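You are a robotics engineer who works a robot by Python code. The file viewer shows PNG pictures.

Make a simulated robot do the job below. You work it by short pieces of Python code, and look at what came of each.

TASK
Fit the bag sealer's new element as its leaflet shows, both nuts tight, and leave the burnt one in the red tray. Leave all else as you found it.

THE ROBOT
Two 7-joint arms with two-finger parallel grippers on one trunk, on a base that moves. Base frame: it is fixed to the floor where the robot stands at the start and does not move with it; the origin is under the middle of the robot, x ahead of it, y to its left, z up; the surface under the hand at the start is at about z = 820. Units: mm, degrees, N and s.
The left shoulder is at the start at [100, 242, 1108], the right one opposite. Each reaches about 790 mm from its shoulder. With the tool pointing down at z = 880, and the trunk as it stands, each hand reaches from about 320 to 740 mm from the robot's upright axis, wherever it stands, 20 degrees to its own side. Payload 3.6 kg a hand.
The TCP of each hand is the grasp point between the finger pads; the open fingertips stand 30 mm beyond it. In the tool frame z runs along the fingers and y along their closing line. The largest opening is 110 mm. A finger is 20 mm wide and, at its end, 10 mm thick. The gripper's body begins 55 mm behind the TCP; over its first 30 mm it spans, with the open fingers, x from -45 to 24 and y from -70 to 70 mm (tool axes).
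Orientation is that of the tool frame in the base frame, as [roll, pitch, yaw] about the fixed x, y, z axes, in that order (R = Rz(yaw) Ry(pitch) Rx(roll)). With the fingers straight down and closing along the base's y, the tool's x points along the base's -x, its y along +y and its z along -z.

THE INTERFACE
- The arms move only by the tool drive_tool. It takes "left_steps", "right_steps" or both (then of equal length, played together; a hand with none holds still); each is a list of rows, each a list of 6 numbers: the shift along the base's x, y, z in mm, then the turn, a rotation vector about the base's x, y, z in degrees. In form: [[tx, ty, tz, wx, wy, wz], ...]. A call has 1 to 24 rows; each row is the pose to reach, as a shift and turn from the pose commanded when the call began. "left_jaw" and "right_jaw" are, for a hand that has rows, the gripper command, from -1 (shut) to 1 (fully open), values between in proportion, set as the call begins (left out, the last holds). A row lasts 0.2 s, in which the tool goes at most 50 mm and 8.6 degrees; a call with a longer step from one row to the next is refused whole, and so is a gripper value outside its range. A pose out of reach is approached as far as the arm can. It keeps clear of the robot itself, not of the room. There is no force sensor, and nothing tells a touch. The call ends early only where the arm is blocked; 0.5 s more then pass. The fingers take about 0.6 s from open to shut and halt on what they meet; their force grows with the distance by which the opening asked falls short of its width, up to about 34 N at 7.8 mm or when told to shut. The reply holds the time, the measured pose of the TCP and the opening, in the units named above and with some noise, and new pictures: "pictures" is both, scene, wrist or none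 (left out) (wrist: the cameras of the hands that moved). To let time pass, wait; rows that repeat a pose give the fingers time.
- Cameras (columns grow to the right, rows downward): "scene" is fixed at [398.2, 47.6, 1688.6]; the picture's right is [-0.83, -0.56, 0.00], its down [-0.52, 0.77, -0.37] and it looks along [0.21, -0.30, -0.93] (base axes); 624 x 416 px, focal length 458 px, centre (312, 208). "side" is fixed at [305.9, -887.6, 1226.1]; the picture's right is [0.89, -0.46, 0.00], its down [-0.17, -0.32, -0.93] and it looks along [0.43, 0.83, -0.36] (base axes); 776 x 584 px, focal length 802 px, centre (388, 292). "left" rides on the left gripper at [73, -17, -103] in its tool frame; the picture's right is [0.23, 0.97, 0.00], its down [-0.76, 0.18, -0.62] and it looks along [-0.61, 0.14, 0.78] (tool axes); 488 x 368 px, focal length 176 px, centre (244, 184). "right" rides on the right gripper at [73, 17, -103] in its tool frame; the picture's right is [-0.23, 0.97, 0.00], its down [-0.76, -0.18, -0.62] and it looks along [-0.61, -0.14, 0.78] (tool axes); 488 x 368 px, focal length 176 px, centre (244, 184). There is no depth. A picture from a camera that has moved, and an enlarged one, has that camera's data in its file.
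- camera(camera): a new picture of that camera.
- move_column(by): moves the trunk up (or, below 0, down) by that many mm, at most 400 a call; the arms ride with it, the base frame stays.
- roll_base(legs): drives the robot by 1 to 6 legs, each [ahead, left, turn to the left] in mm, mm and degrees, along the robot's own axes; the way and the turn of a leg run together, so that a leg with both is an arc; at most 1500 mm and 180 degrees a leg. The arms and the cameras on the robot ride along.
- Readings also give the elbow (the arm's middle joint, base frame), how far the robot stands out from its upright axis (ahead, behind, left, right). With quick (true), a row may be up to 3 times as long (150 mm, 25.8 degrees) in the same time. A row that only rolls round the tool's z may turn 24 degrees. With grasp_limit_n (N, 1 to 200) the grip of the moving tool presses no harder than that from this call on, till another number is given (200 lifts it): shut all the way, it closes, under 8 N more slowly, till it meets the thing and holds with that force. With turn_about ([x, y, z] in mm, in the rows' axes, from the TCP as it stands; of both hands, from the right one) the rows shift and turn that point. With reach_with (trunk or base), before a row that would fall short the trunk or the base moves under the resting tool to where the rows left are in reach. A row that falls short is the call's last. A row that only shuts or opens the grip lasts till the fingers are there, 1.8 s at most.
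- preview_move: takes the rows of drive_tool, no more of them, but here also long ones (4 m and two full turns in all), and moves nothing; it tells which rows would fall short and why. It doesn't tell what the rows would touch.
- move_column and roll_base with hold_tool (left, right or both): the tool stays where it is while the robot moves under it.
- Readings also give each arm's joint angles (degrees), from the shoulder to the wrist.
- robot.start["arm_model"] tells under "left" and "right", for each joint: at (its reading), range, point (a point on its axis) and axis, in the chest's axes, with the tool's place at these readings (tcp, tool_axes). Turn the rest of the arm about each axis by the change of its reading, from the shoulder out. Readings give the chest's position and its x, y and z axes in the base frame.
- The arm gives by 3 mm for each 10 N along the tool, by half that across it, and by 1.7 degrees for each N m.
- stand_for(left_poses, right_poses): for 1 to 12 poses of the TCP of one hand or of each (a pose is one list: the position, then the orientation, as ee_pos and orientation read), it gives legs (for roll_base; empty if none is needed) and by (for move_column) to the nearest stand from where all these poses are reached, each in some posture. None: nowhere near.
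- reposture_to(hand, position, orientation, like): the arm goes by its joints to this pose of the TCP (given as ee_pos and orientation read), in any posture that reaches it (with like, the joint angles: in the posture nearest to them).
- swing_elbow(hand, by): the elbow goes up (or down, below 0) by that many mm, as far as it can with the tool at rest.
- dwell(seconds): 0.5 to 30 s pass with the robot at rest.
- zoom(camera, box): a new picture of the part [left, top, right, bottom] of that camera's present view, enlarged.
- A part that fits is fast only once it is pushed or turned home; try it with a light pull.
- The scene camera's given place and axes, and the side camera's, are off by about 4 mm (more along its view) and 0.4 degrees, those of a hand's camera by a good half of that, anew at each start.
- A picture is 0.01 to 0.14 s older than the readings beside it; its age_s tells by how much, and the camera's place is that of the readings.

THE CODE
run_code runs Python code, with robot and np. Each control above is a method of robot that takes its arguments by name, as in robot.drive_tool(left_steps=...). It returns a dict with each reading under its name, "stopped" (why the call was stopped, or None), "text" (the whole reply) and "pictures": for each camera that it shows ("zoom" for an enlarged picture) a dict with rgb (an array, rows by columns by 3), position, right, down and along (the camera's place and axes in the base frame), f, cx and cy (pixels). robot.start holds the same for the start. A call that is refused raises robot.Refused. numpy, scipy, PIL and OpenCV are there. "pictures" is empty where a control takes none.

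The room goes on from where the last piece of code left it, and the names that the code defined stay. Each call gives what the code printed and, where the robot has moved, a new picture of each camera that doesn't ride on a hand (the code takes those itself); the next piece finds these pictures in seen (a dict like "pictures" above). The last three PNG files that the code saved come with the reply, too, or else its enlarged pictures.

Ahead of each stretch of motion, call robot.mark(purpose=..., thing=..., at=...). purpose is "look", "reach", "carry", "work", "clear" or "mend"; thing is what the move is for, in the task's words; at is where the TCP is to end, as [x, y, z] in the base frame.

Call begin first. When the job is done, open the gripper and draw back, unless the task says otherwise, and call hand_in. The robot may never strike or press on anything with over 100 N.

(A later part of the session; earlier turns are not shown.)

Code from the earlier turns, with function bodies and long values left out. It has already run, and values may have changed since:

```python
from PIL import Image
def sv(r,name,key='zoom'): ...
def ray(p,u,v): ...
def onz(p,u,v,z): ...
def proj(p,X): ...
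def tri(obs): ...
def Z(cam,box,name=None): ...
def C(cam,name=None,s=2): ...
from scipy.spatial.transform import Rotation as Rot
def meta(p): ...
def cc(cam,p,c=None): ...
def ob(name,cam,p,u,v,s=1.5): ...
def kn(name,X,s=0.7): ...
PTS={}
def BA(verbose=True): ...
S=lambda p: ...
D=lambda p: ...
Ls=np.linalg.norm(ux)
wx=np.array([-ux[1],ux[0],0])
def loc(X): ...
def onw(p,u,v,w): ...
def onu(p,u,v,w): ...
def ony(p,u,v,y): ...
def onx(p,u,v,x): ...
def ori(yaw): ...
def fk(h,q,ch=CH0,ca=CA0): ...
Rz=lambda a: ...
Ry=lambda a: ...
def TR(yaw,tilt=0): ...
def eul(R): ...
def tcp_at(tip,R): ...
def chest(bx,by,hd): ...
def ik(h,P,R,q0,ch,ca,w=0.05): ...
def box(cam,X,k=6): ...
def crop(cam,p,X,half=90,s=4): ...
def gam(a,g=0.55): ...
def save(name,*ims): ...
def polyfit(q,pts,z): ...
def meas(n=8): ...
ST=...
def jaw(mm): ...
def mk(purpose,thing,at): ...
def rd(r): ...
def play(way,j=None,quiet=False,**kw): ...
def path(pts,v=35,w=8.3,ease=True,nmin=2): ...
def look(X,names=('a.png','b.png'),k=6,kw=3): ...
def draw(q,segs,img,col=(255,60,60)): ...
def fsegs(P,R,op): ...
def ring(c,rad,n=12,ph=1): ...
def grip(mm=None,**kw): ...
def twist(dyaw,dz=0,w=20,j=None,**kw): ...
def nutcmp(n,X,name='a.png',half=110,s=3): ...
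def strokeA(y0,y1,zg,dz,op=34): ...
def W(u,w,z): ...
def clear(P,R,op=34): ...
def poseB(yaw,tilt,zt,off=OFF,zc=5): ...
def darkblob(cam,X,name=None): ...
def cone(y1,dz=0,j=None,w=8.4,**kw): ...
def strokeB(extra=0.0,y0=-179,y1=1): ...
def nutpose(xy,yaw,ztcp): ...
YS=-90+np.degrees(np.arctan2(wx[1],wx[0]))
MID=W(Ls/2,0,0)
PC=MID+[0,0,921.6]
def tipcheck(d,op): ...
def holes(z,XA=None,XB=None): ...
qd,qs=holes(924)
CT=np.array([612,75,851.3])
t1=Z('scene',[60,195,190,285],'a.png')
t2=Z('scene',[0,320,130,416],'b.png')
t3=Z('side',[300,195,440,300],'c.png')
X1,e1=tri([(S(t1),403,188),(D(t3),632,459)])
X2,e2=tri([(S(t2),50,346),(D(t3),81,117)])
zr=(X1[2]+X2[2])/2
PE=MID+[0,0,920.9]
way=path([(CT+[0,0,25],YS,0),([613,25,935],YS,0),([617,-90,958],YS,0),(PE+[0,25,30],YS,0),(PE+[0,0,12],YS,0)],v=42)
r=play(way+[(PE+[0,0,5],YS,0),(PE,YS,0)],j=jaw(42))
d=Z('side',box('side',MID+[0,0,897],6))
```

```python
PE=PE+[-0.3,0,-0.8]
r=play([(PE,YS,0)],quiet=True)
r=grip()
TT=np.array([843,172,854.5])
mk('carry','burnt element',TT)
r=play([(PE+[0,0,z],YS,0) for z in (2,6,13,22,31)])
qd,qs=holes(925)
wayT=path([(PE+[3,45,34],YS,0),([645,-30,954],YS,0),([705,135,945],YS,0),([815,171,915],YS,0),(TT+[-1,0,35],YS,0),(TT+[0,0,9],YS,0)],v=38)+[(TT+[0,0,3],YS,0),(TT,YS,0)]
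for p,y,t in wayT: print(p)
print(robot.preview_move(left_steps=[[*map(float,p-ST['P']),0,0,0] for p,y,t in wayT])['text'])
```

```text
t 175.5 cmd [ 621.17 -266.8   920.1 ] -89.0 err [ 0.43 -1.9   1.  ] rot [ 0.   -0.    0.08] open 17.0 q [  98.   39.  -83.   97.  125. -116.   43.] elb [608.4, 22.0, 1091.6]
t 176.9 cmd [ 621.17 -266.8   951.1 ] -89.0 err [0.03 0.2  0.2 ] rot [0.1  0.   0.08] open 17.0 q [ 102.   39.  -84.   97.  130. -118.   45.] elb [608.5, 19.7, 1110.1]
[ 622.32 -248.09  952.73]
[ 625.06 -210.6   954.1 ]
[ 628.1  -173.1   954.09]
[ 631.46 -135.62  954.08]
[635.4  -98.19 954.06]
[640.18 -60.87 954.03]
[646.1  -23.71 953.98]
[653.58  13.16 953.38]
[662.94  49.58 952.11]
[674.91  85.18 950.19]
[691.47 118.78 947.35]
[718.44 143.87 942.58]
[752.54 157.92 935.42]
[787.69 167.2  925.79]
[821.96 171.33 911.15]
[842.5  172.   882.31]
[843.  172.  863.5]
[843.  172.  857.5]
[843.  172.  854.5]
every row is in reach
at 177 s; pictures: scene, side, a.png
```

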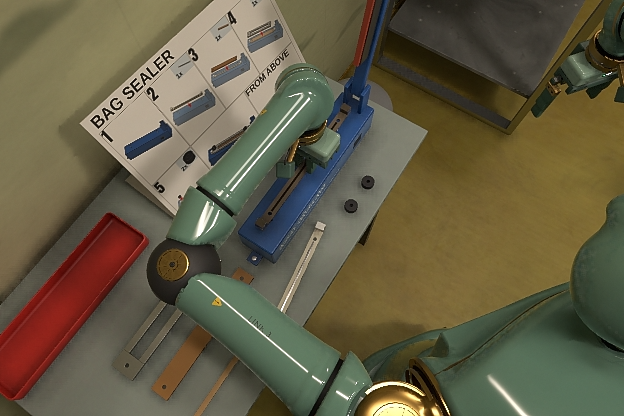

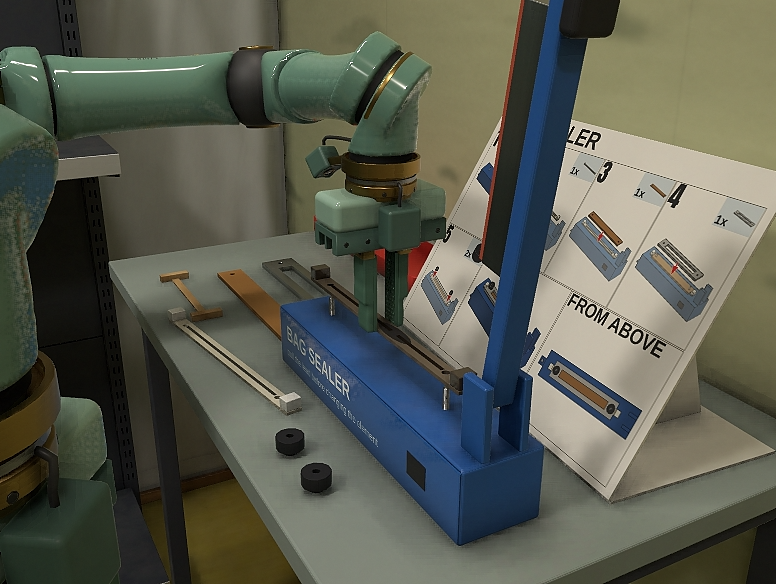

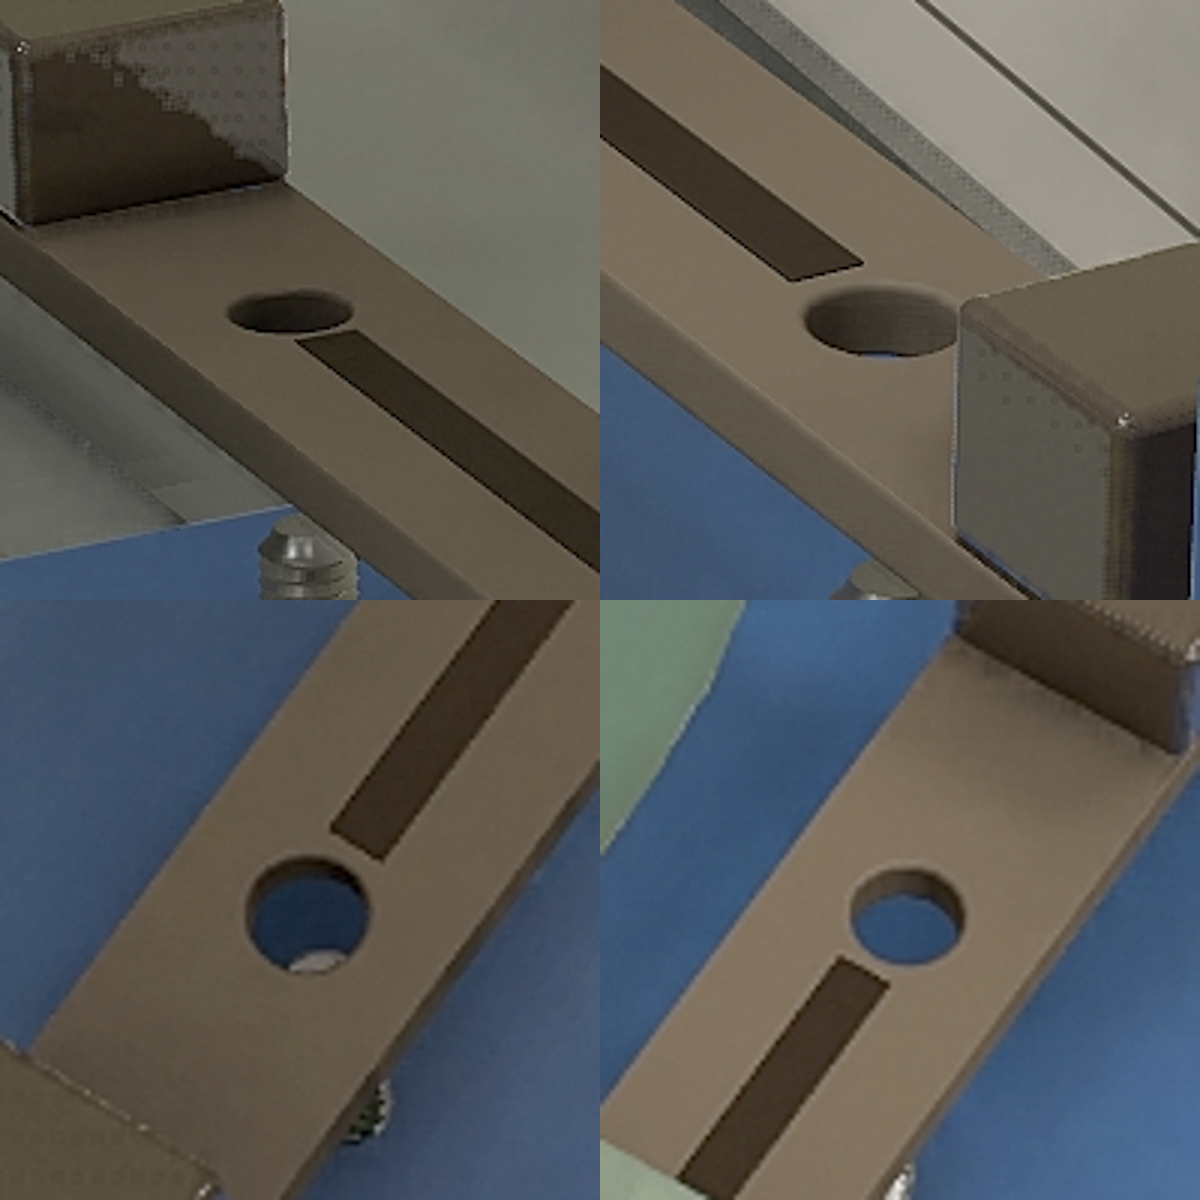

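```python
print('old holes',tri([(qd[0],291,312),(qs[0],308,314)]),tri([(qd[1],284,320),(qs[1],307,315)]))
r=play(wayT)
d,l=look(TT-[0,0,25],k=4,kw=2)
Z('scene',[0,200,200,416],'c.png');
```

```text
old holes (array([ 618.83, -152.11,  924.28]), [0.07, 0.07]) (array([ 622.76, -381.17,  924.11]), [0.01, 0.01])
t 181.2 cmd [843.  172.  854.5] -89.0 err [ 0.2  2.8 -0.1] rot [0.1  0.   0.08] open 17.0 q [ 89.  74. -84.  51. 122. -99. -46.] elb [556.8, 206.0, 1082.9]
at 181 s; pictures: scene, side, a.png, b.png, c.png
```

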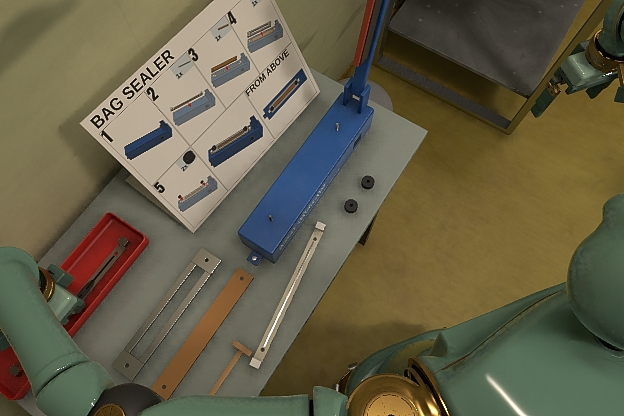

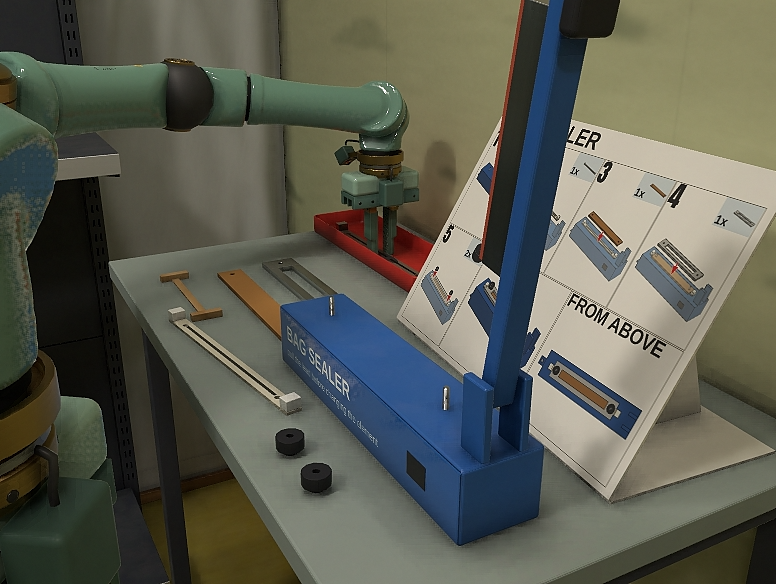

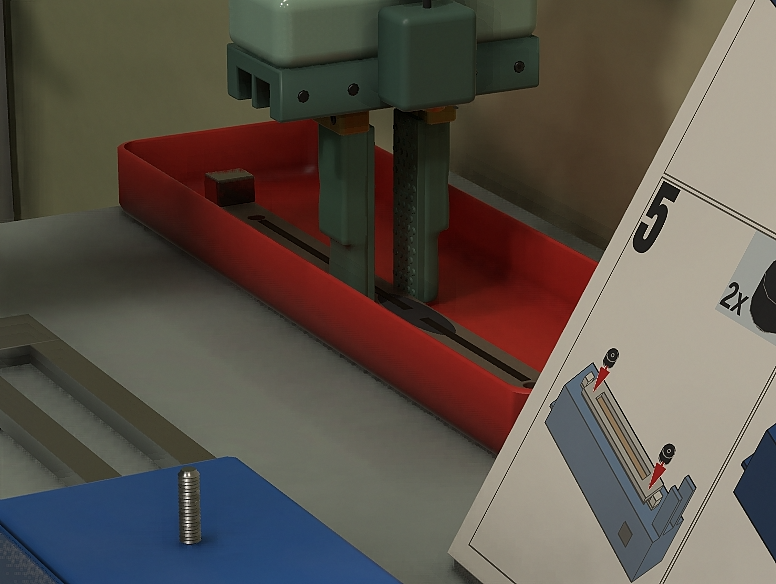

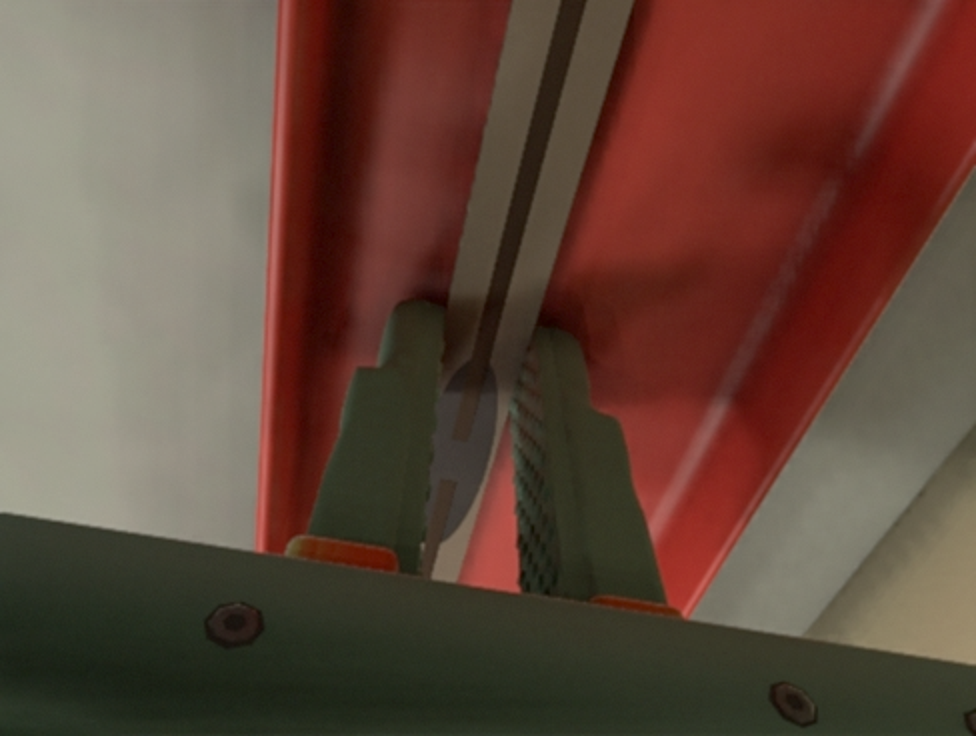

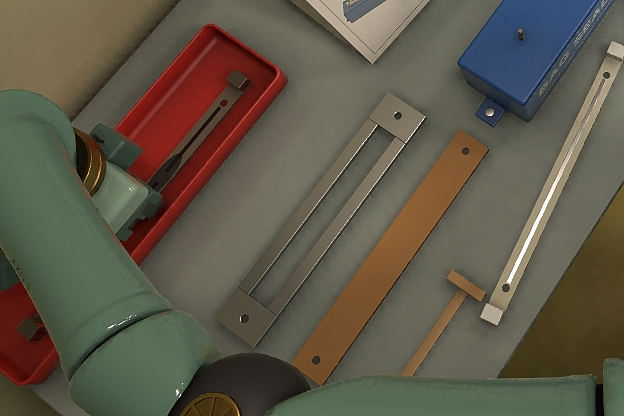

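```python
def hole_scene(X):
    return crop('scene',Z('scene',box('scene',X)),X,50,4)
TH=[np.array(x) for x in ([688,199.5,828.1],[692,-29.5,828.1],[610,189.5,825.8],[614,-39.5,825.8],list(PTS['h2']),list(PTS['h1']))]
QH=[hole_scene(X) for X in TH]
Image.fromarray(np.vstack([np.hstack([gam(q['rgb'],.7) for q in QH[:3]]),np.hstack([gam(q['rgb'],.7) for q in QH[3:]])])).save('c.png')
print([proj(q,X) for q,X in zip(QH,TH)])
h1,h2=PTS['h1'],PTS['h2'];dn=h1-h2;YN=-90+np.degrees(np.arctan2(dn[0],-dn[1]));PN=(h1+h2)/2;PN[2]=850.4;print(YN,PN)
wayN=path([(TT+[0,0,30],YS,0),([815,160,912],YS,0),([660,55,915],-86,0),(PN+[12,10,40],YN,0),(PN+[0,0,14],YN,0)],v=42)
def prev(way):
    return robot.preview_move(left_steps=[[*map(float,p-ST['P']),*map(float,np.degrees(Rot.from_matrix(TR(y,t)@ST['R0'].T).as_rotvec()))] for p,y,t in way])['text']
txt=prev(wayN+[(PN,YN,0)]);print(txt)
if 'every row is in reach' in txt:
    mk('clear','burnt element',TT+[0,0,40])
    r=grip(30,quiet=True)
    mk('reach','new element',PN)
    r=play(wayN)
    d,l=look(PN-[0,0,20],k=6,kw=3);tipcheck(d,r['left_opening'])
```

```text
[array([200.54, 200.32]), array([198.99, 199.38]), array([200.63, 198.66]), array([199.37, 200.37]), array([198.78, 200.25]), array([199.08, 199.57])]
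-80.41633184696639 [523.54 -71.62 850.4 ]
every row is in reach
t 184.7 cmd [523.54 -71.62 864.4 ] -80.4 err [-0.14  0.12 -1.8 ] rot [0.3  0.05 0.12] open 29.7 q [  90.   76.  -89.  141.  111. -103.   53.] elb [547.8, 212.8, 1083.8]
pred far inner [436.12 234.16] [484.61 270.19] near inner [335.35 312.82]
at 185 s; pictures: scene, side, c.png, a.png, b.png
```

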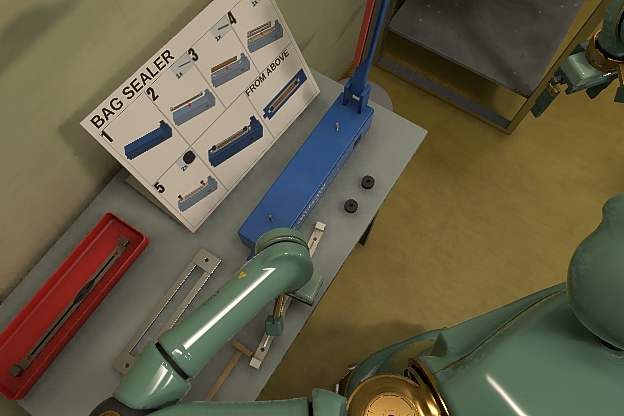

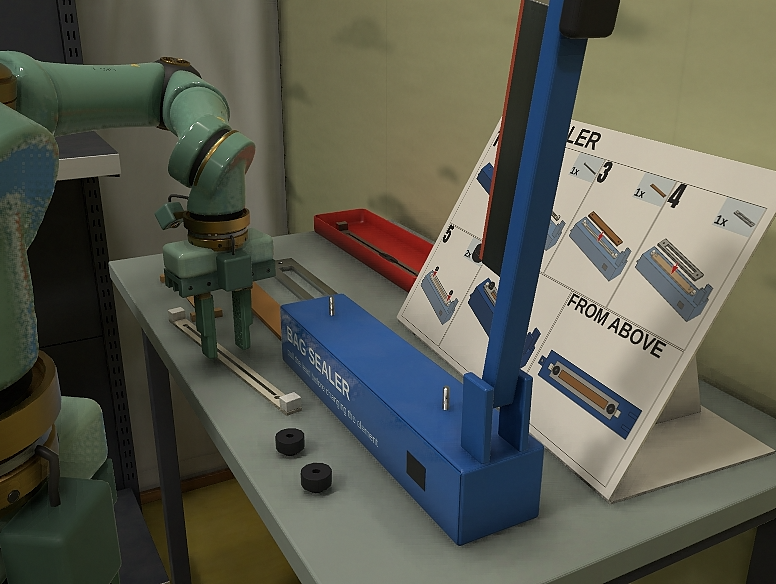

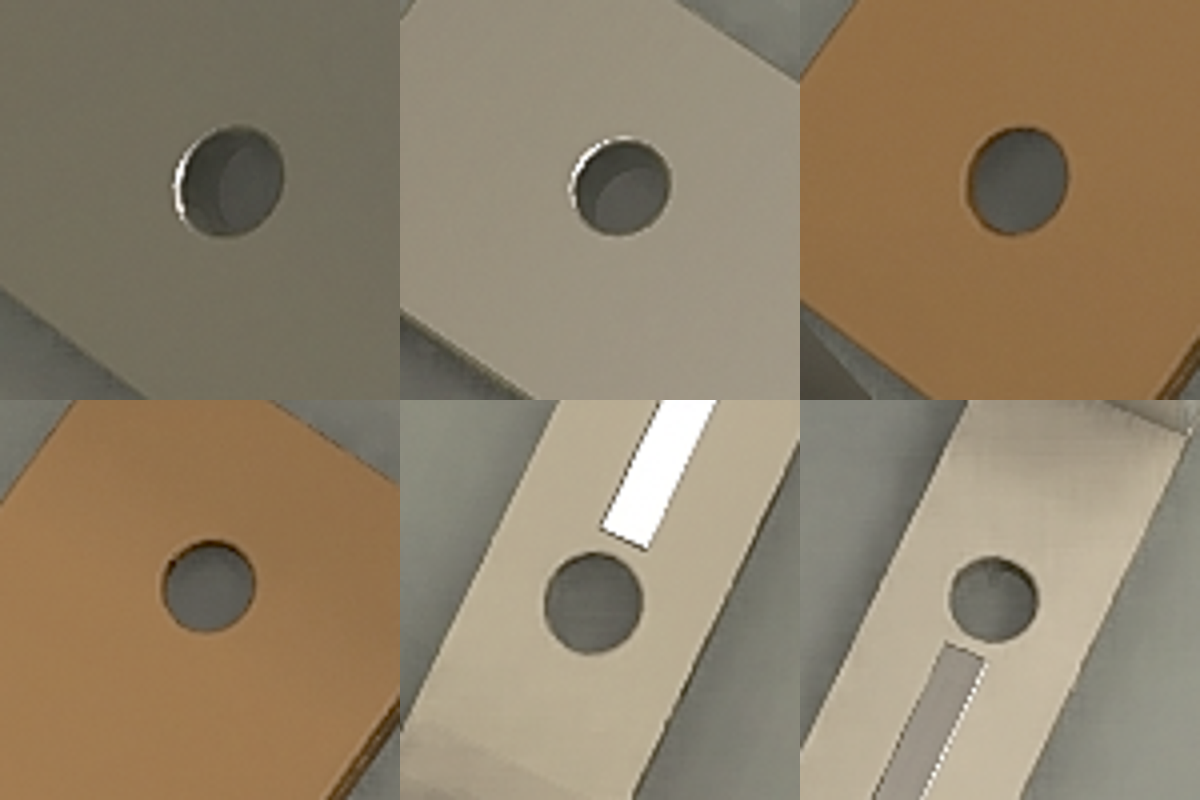

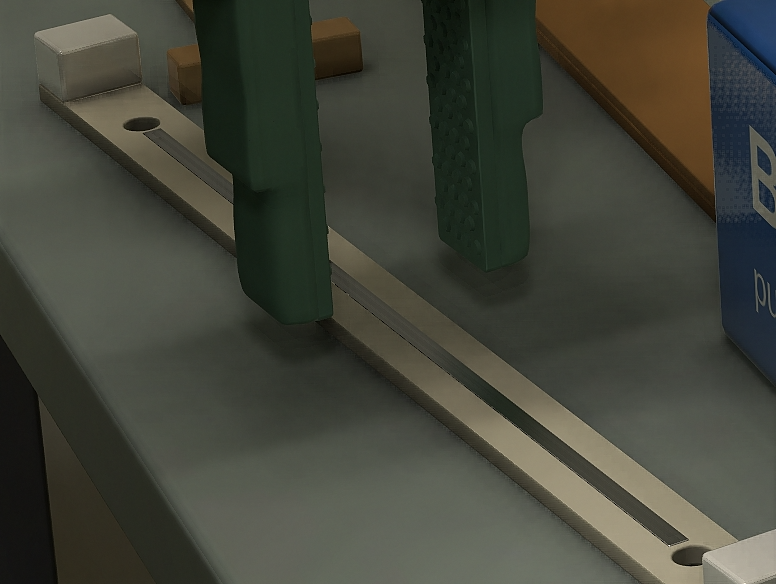

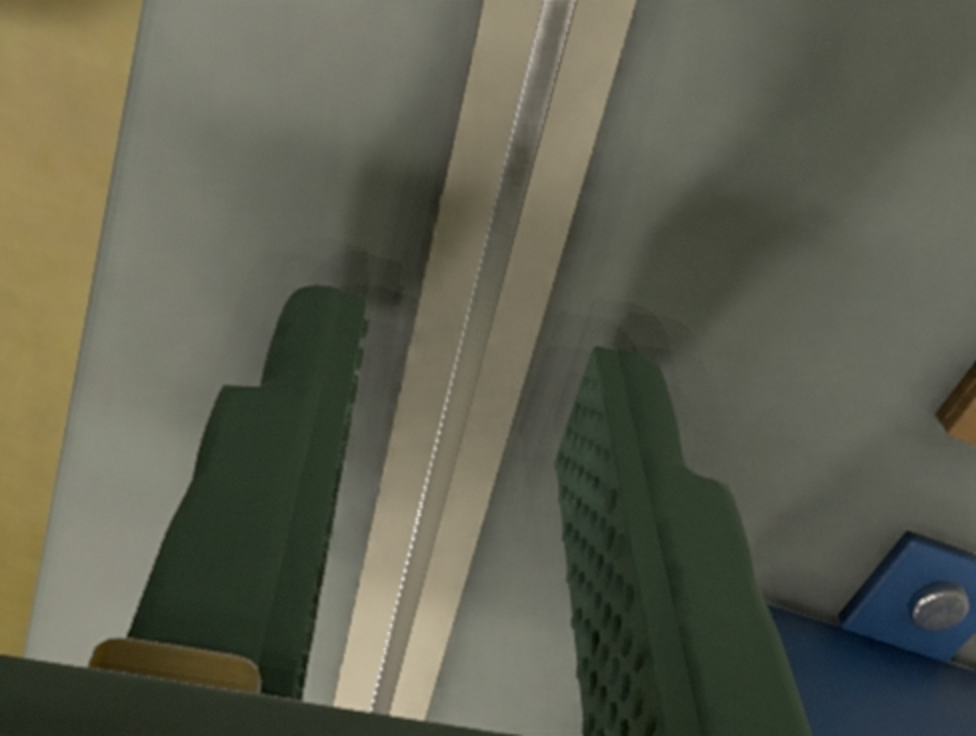

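```python
FH=[onz(QH[0],229,181,828.1),onz(QH[1],220,186,828.1)];CHh=[onz(QH[2],218,181,825.8),onz(QH[3],209,186,825.8)];print(FH,CHh)
PN[2]=850.9
r=play(path([(PN,YN,0)],v=7))
r=grip()
d=Z('side',box('side',PN-[0,0,25],6));Image.fromarray(gam(d['rgb'],.6)).save('c.png')
PEn=MID+[0,0,920.7]
mk('carry','new element',PEn)
way=path([(PN+[0,0,14],YN,0),(PN+[1,-14,62],YN-1,0),([545,-150,953],-85,0),([600,-245,956],YS,0),(PEn+[0,0,30],YS,0),(PEn+[0,0,24.5],YS,0)],v=32)
for p,y,t in way:
    e=Rz(y+90)@np.array([0,-147,0]);print(p,round(y,1),'tip B',p+e-[0,0,30],'tip A',p-e-[0,0,30])
```

```text
[array([687.18, 197.32, 828.1 ]), array([691.3, -31.3, 828.1])] [array([609.74, 187.88, 825.8 ]), array([614.07, -40.85, 825.8 ])]
t 185.6 cmd [523.54 -71.62 850.9 ] -80.4 err [-0.14  1.02  0.2 ] rot [0.16 0.23 0.02] open 29.7 q [  87.   76.  -90.  141.  108. -101.   52.] elb [547.3, 216.5, 1080.8]
t 186.2 cmd [523.54 -71.62 850.9 ] -80.4 err [0.26 0.92 0.7 ] rot [0.16 0.23 0.02] open 17.0 q [  88.   76.  -90.  141.  108. -101.   52.] elb [551.6, 216.2, 1078.0]
[523.54 -71.63 865.54] -80.4 tip B [ 548.01 -216.58  835.54] tip A [499.06  73.32 835.54]
[523.89 -77.22 894.17] -80.8 tip B [ 547.33 -222.34  864.17] tip A [500.46  67.9  864.17]
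[525.36 -90.71 919.92] -81.7 tip B [ 546.47 -236.18  889.92] tip A [504.24  54.77 889.92]
[ 531.45 -112.43  938.42] -83.0 tip B [ 549.33 -258.34  908.42] tip A [513.57  33.48 908.42]
[ 540.19 -137.52  950.53] -84.4 tip B [ 554.6  -283.82  920.53] tip A [525.77   8.77 920.53]
[ 551.18 -164.37  953.84] -85.7 tip B [ 562.11 -310.96  923.84] tip A [540.25 -17.77 923.84]
[ 564.35 -190.5   954.98] -87.1 tip B [ 571.69 -337.31  924.98] tip A [557.   -43.68 924.98]
[ 579.28 -215.68  955.68] -88.3 tip B [ 583.61 -362.61  925.68] tip A [574.94 -68.74 925.68]
[ 595.95 -239.75  955.99] -88.9 tip B [ 598.65 -386.72  925.99] tip A [593.26 -92.77 925.99]
[ 615.59 -261.28  954.15] -89.0 tip B [ 618.21 -408.26  924.15] tip A [ 612.96 -114.31  924.15]
[ 621.47 -266.8   945.2 ] -89.0 tip B [ 624.1  -413.77  915.2 ] tip A [ 618.85 -119.82  915.2 ]
at 186 s; pictures: scene, side, c.png
```

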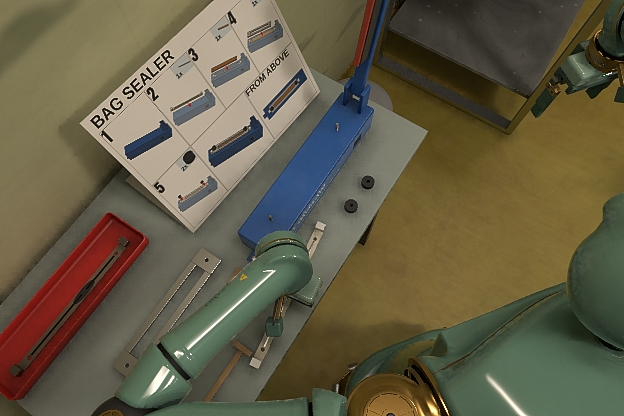

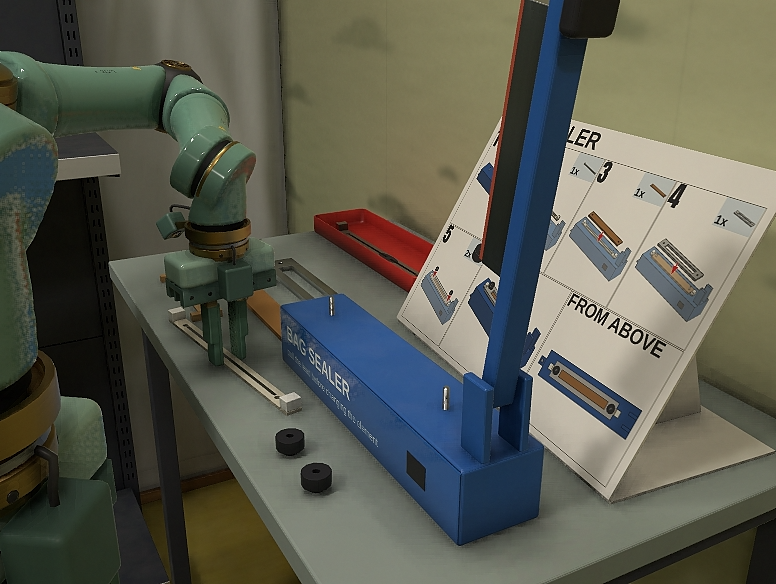

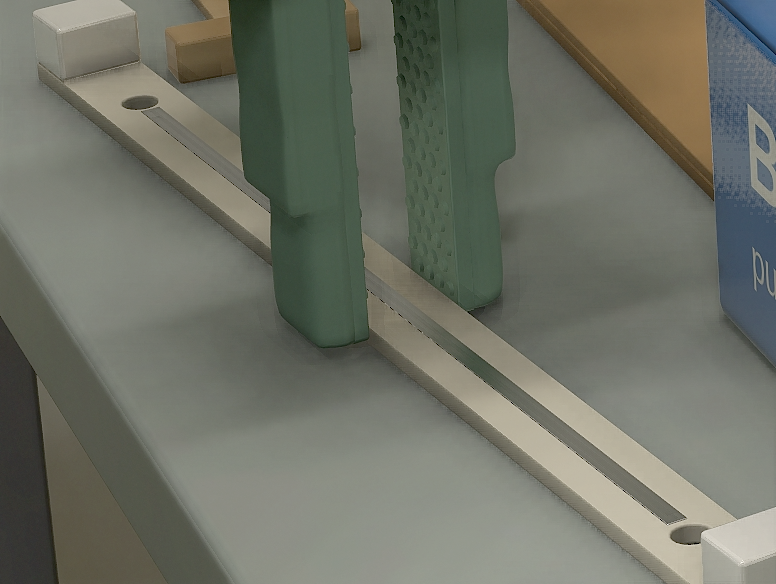

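```python
way=way[:-1]+[(PEn+[0,0,29],YS,0),(PEn+[0,0,24],YS,0)]
r=play(way)
STUD=[np.array([619.52,-152.27,910.8]),np.array([623.71,-381.25,910.7])]
qd,qs=holes(918.5)
```

```text
t 189.1 cmd [ 621.47 -266.8   944.7 ] -89.0 err [1.23 1.   0.5 ] rot [-0.1  -0.2  -0.02] open 17.0 q [ 101.   39.  -83.   97.  130. -119.   45.] elb [611.7, 22.3, 1102.8]
at 189 s; pictures: scene, side, a.png
```

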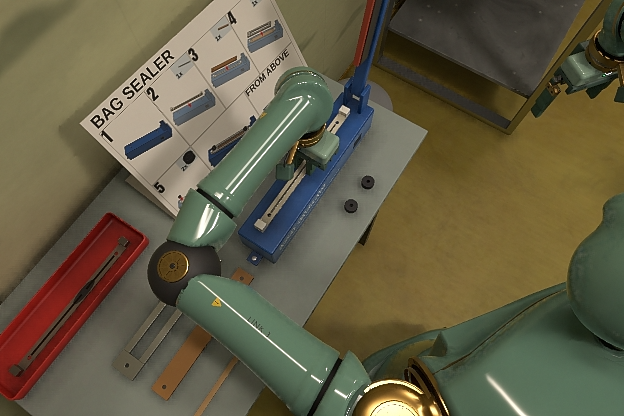

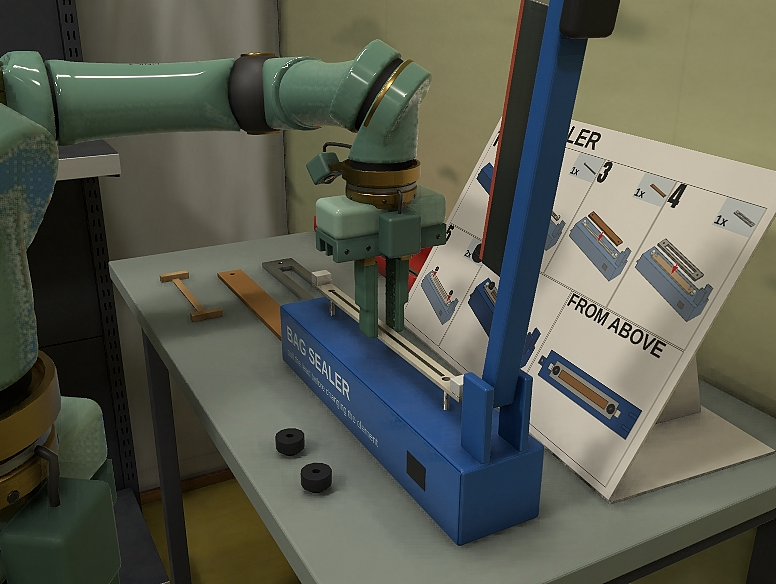

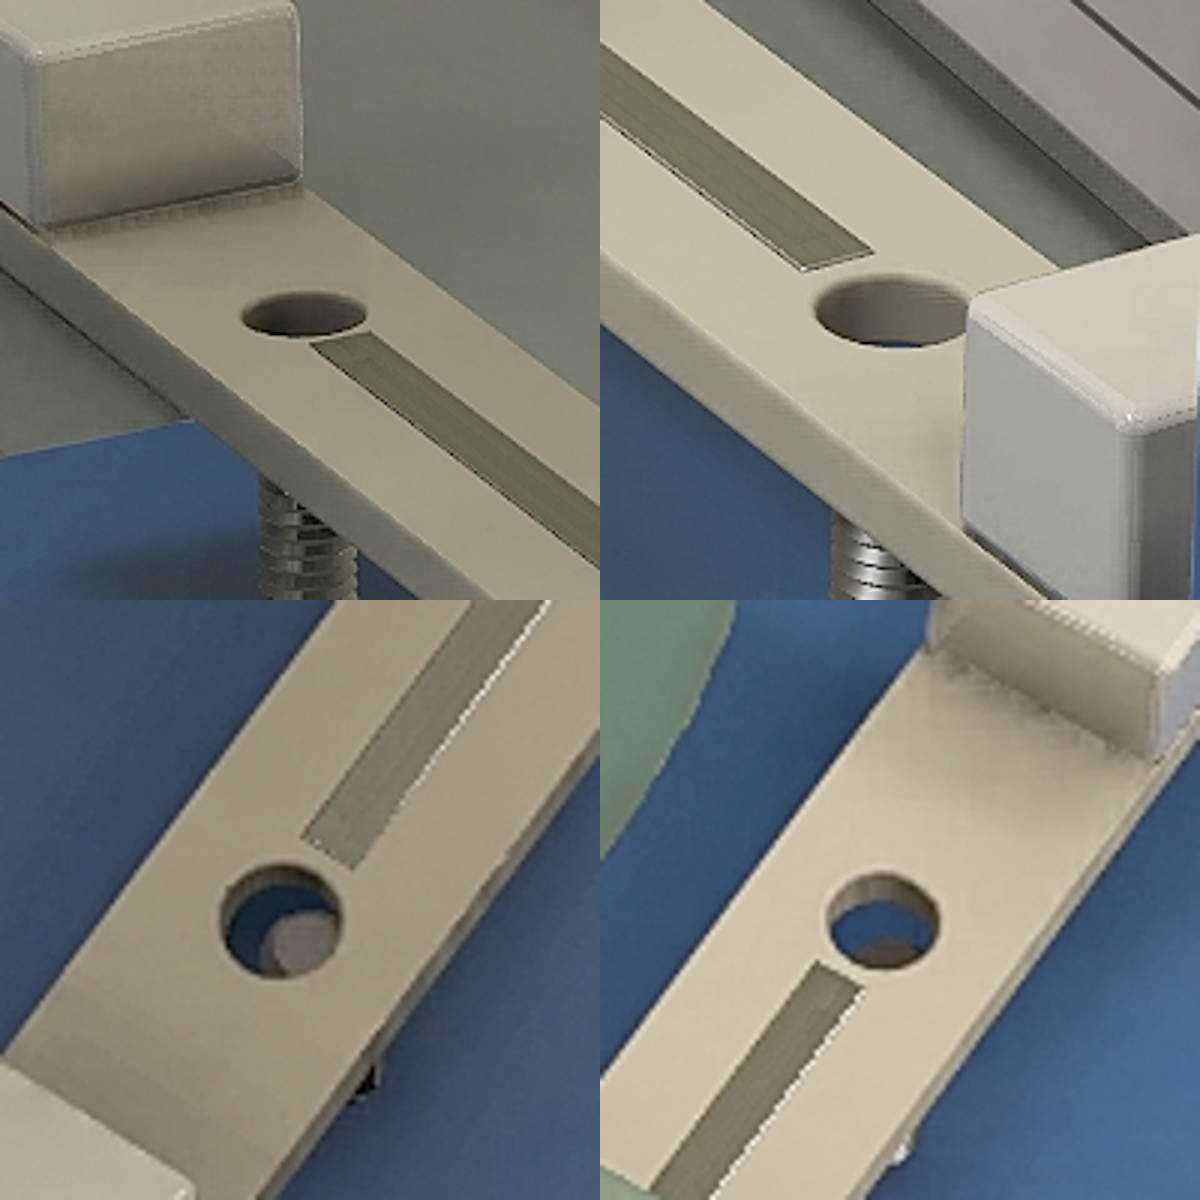

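```python
def align(pa,pb):
    Ha,ea=tri([(qd[0],*pa[:2]),(qs[0],*pa[2:])]);Hb,eb=tri([(qd[1],*pb[:2]),(qs[1],*pb[2:])])
    da,db=STUD[0]-Ha,STUD[1]-Hb
    sh=(da+db)/2;sh[2]=0
    dyaw=np.degrees(((db-da)@wx)/Ls)
    print('A',Ha,ea,da,'\nB',Hb,eb,db,'\nshift',sh,'dyaw',dyaw);return sh,dyaw,Ha,Hb
sh,dy,Ha,Hb=align((305,314,282,320),(294,310,283,319))
```

```text
A [ 620.11 -151.11  917.04] [0.11, 0.11] [-0.59 -1.16 -6.24] 
B [ 623.92 -380.12  917.36] [0.0, 0.0] [-0.21 -1.13 -6.66] 
shift [-0.4  -1.14  0.  ] dyaw 0.09654383598226254
at 189 s; pictures: none, as the robot has not moved
```

```python
P=ST['P']+sh;Y=YS+dy
r=play([(P+[0,0,z],Y,0) for z in (-0.5,-1.5,-4,-7,-12,-18,-21.5,-23.2)])
qd,qs=holes(897)
```

```text
t 190.9 cmd [ 621.07 -267.94  921.5 ] -88.9 err [-0.47 -0.36  0.3 ] rot [ 0.   -0.2  -0.02] open 17.0 q [  98.   39.  -83.   97.  126. -116.   44.] elb [609.7, 20.9, 1090.0]
at 191 s; pictures: scene, side, a.png
```

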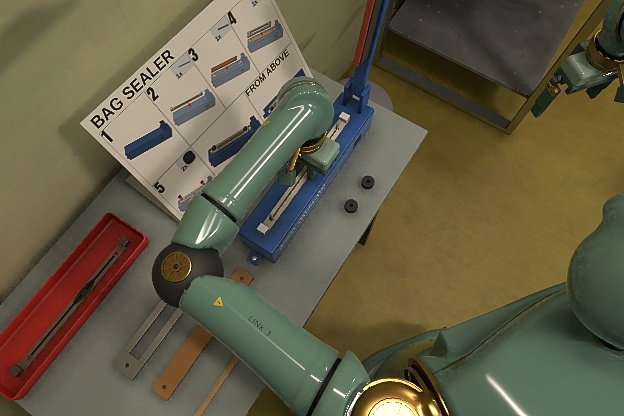

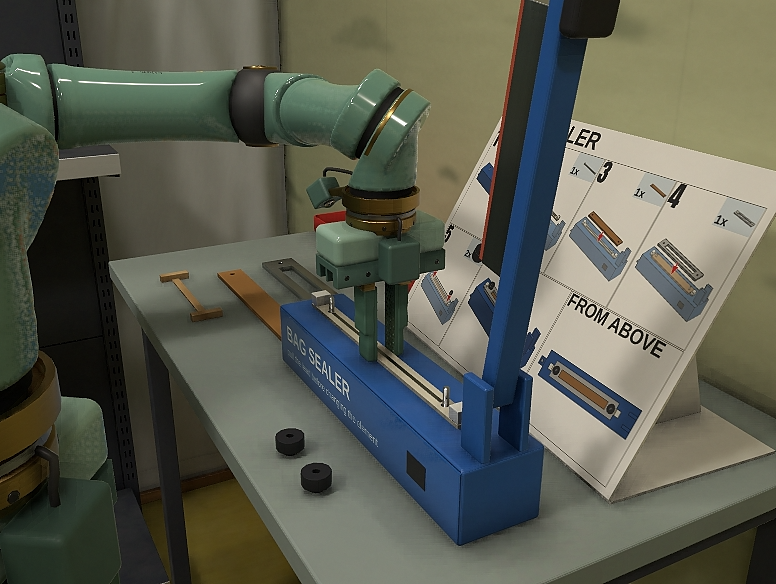

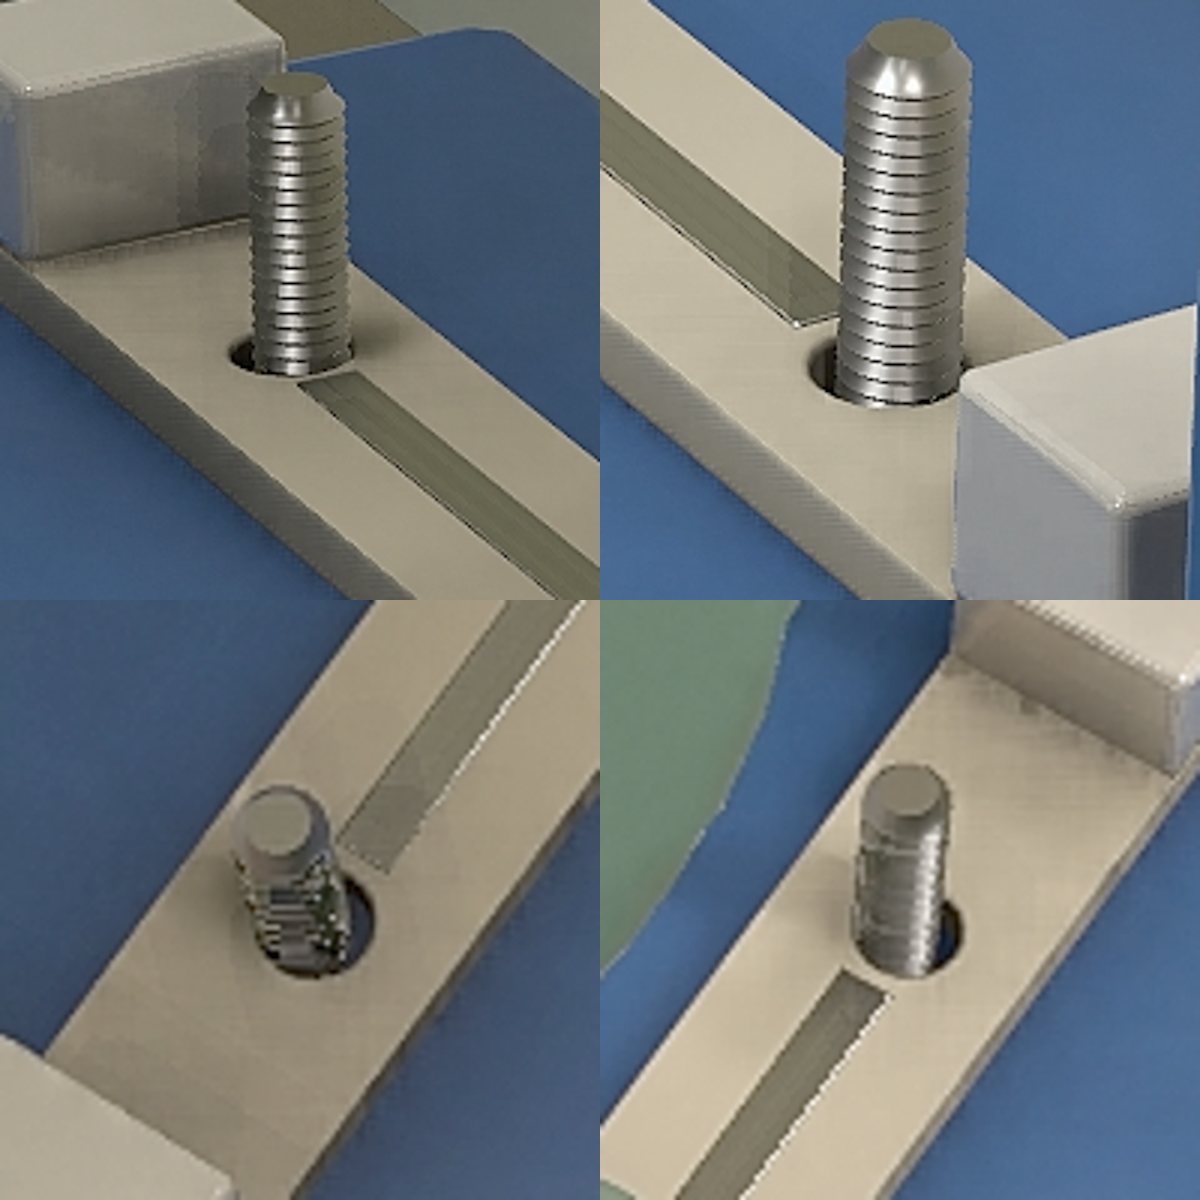

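```python
align((292,355,314,318),(287,368,306,323))
mk('clear','new element',ST['P']+[0,0,30])
r=grip(30,quiet=True)
CG=CT+[0,0,-0.2]
mk('reach','cover strip',CG)
P=ST['P'].copy()
way=path([(P+[0,2,20],YS,0),(P+[-2,50,36],YS,0),([614,-60,953],YS,0),([612,55,925],YS,0),(CG+[0,0,28],YS,0),(CG+[0,0,9],YS,0)],v=42)+[(CG+[0,0,3],YS,0),(CG,YS,0)]
r=play(way,j=jaw(48))
d,l=look(CG-[0,0,25],k=6,kw=2)
Z('scene',[235,95,385,250],'c.png');
```

```text
A [ 618.8  -152.66  893.72] [0.11, 0.11] [ 0.72  0.39 17.08] 
B [ 622.89 -381.66  893.85] [0.18, 0.18] [ 0.82  0.41 16.85] 
shift [0.77 0.4  0.  ] dyaw 0.024806192208968566
t 194.6 cmd [612.   75.  851.1] -89.0 err [-1.3 -1.3  1.5] rot [ 0.   -0.1   0.08] open 48.1 q [ 90. 102. -93. 126. 110. -91.  -1.] elb [451.4, 305.4, 1115.0]
at 195 s; pictures: scene, side, a.png, b.png, c.png
```

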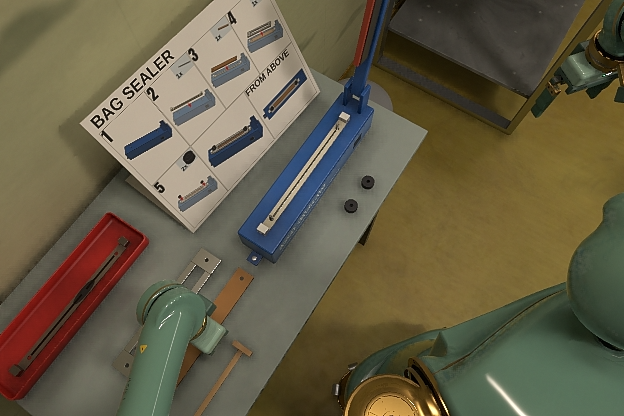

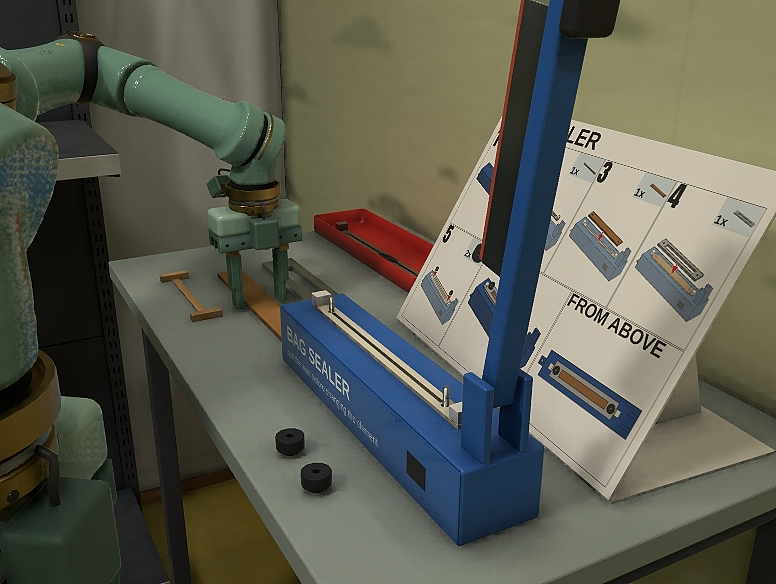

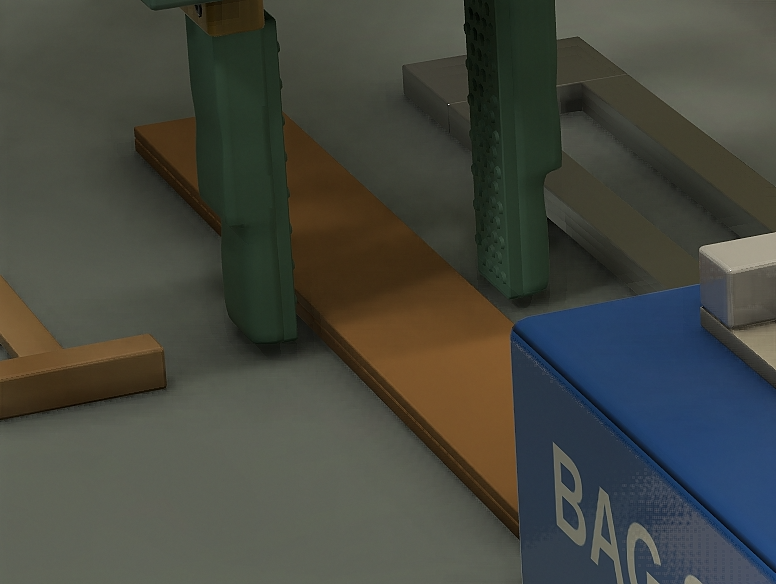

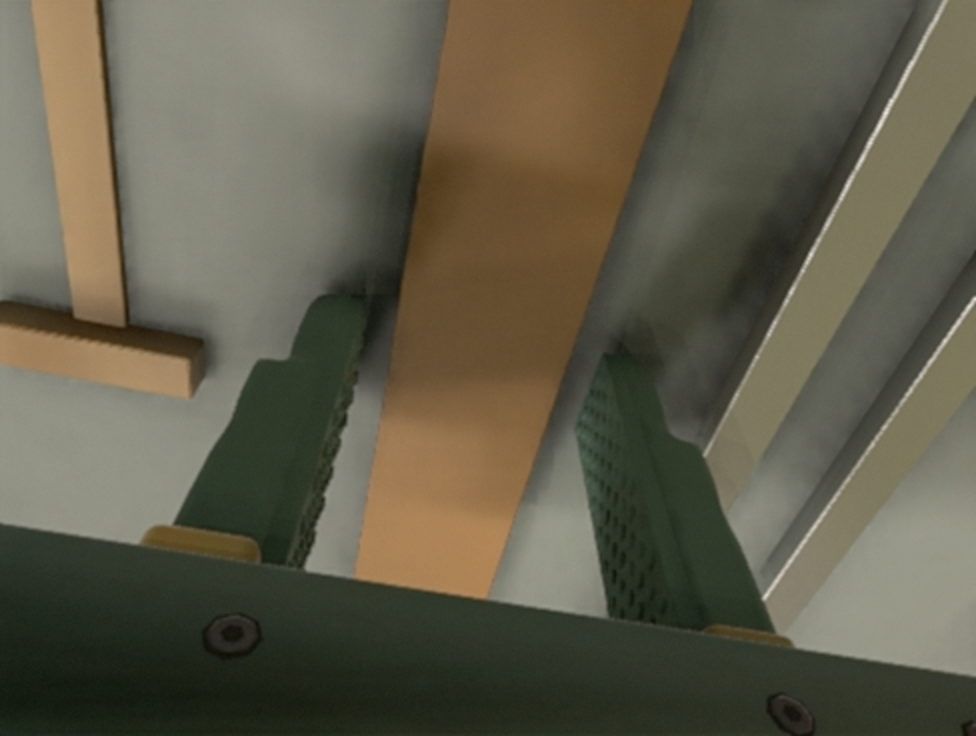

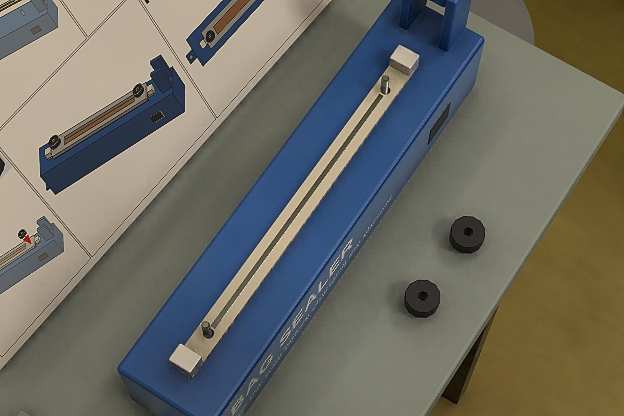

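```python
r=grip()
mk('carry','cover strip',PC)
HC=PC+[0,0,22.5]
way=path([(CG+[0,0,22],YS,0),([612,62,925],YS,0),([613,10,956],YS,0),([616,-100,960],YS,0),(PC+[-0.5,30,36],YS,0),(PC+[0,0,29],YS,0)],v=38)+[(HC,YS,0)]
print(np.array([p for p,_,_ in way]))
r=play(way)
qd,qs=holes(918)
```

```text
t 195.5 cmd [612.   75.  851.1] -89.0 err [-1.8 -1.5  1.7] rot [ 0.   -0.1   0.08] open 35.4 q [ 90. 102. -92. 127. 110. -92.  -1.] elb [451.4, 305.4, 1115.0]
[[ 612.     75.    870.02]
 [ 612.     69.26  907.25]
 [ 612.17   49.45  938.61]
 [ 612.87   15.75  955.14]
 [ 613.77  -21.94  958.08]
 [ 614.8   -59.73  959.5 ]
 [ 615.92  -97.55  960.  ]
 [ 617.28 -135.36  959.87]
 [ 618.85 -173.16  959.4 ]
 [ 620.27 -210.96  958.51]
 [ 621.2  -248.61  955.8 ]
 [ 621.47 -266.8   950.6 ]
 [ 621.47 -266.8   944.1 ]]
t 198.6 cmd [ 621.47 -266.8   944.1 ] -89.0 err [ 1.73 -0.4  -0.9 ] rot [ 0.   -0.1   0.08] open 35.4 q [  99.   38.  -81.   97.  129. -121.   46.] elb [607.7, 18.9, 1098.2]
at 199 s; pictures: scene, side, a.png
```

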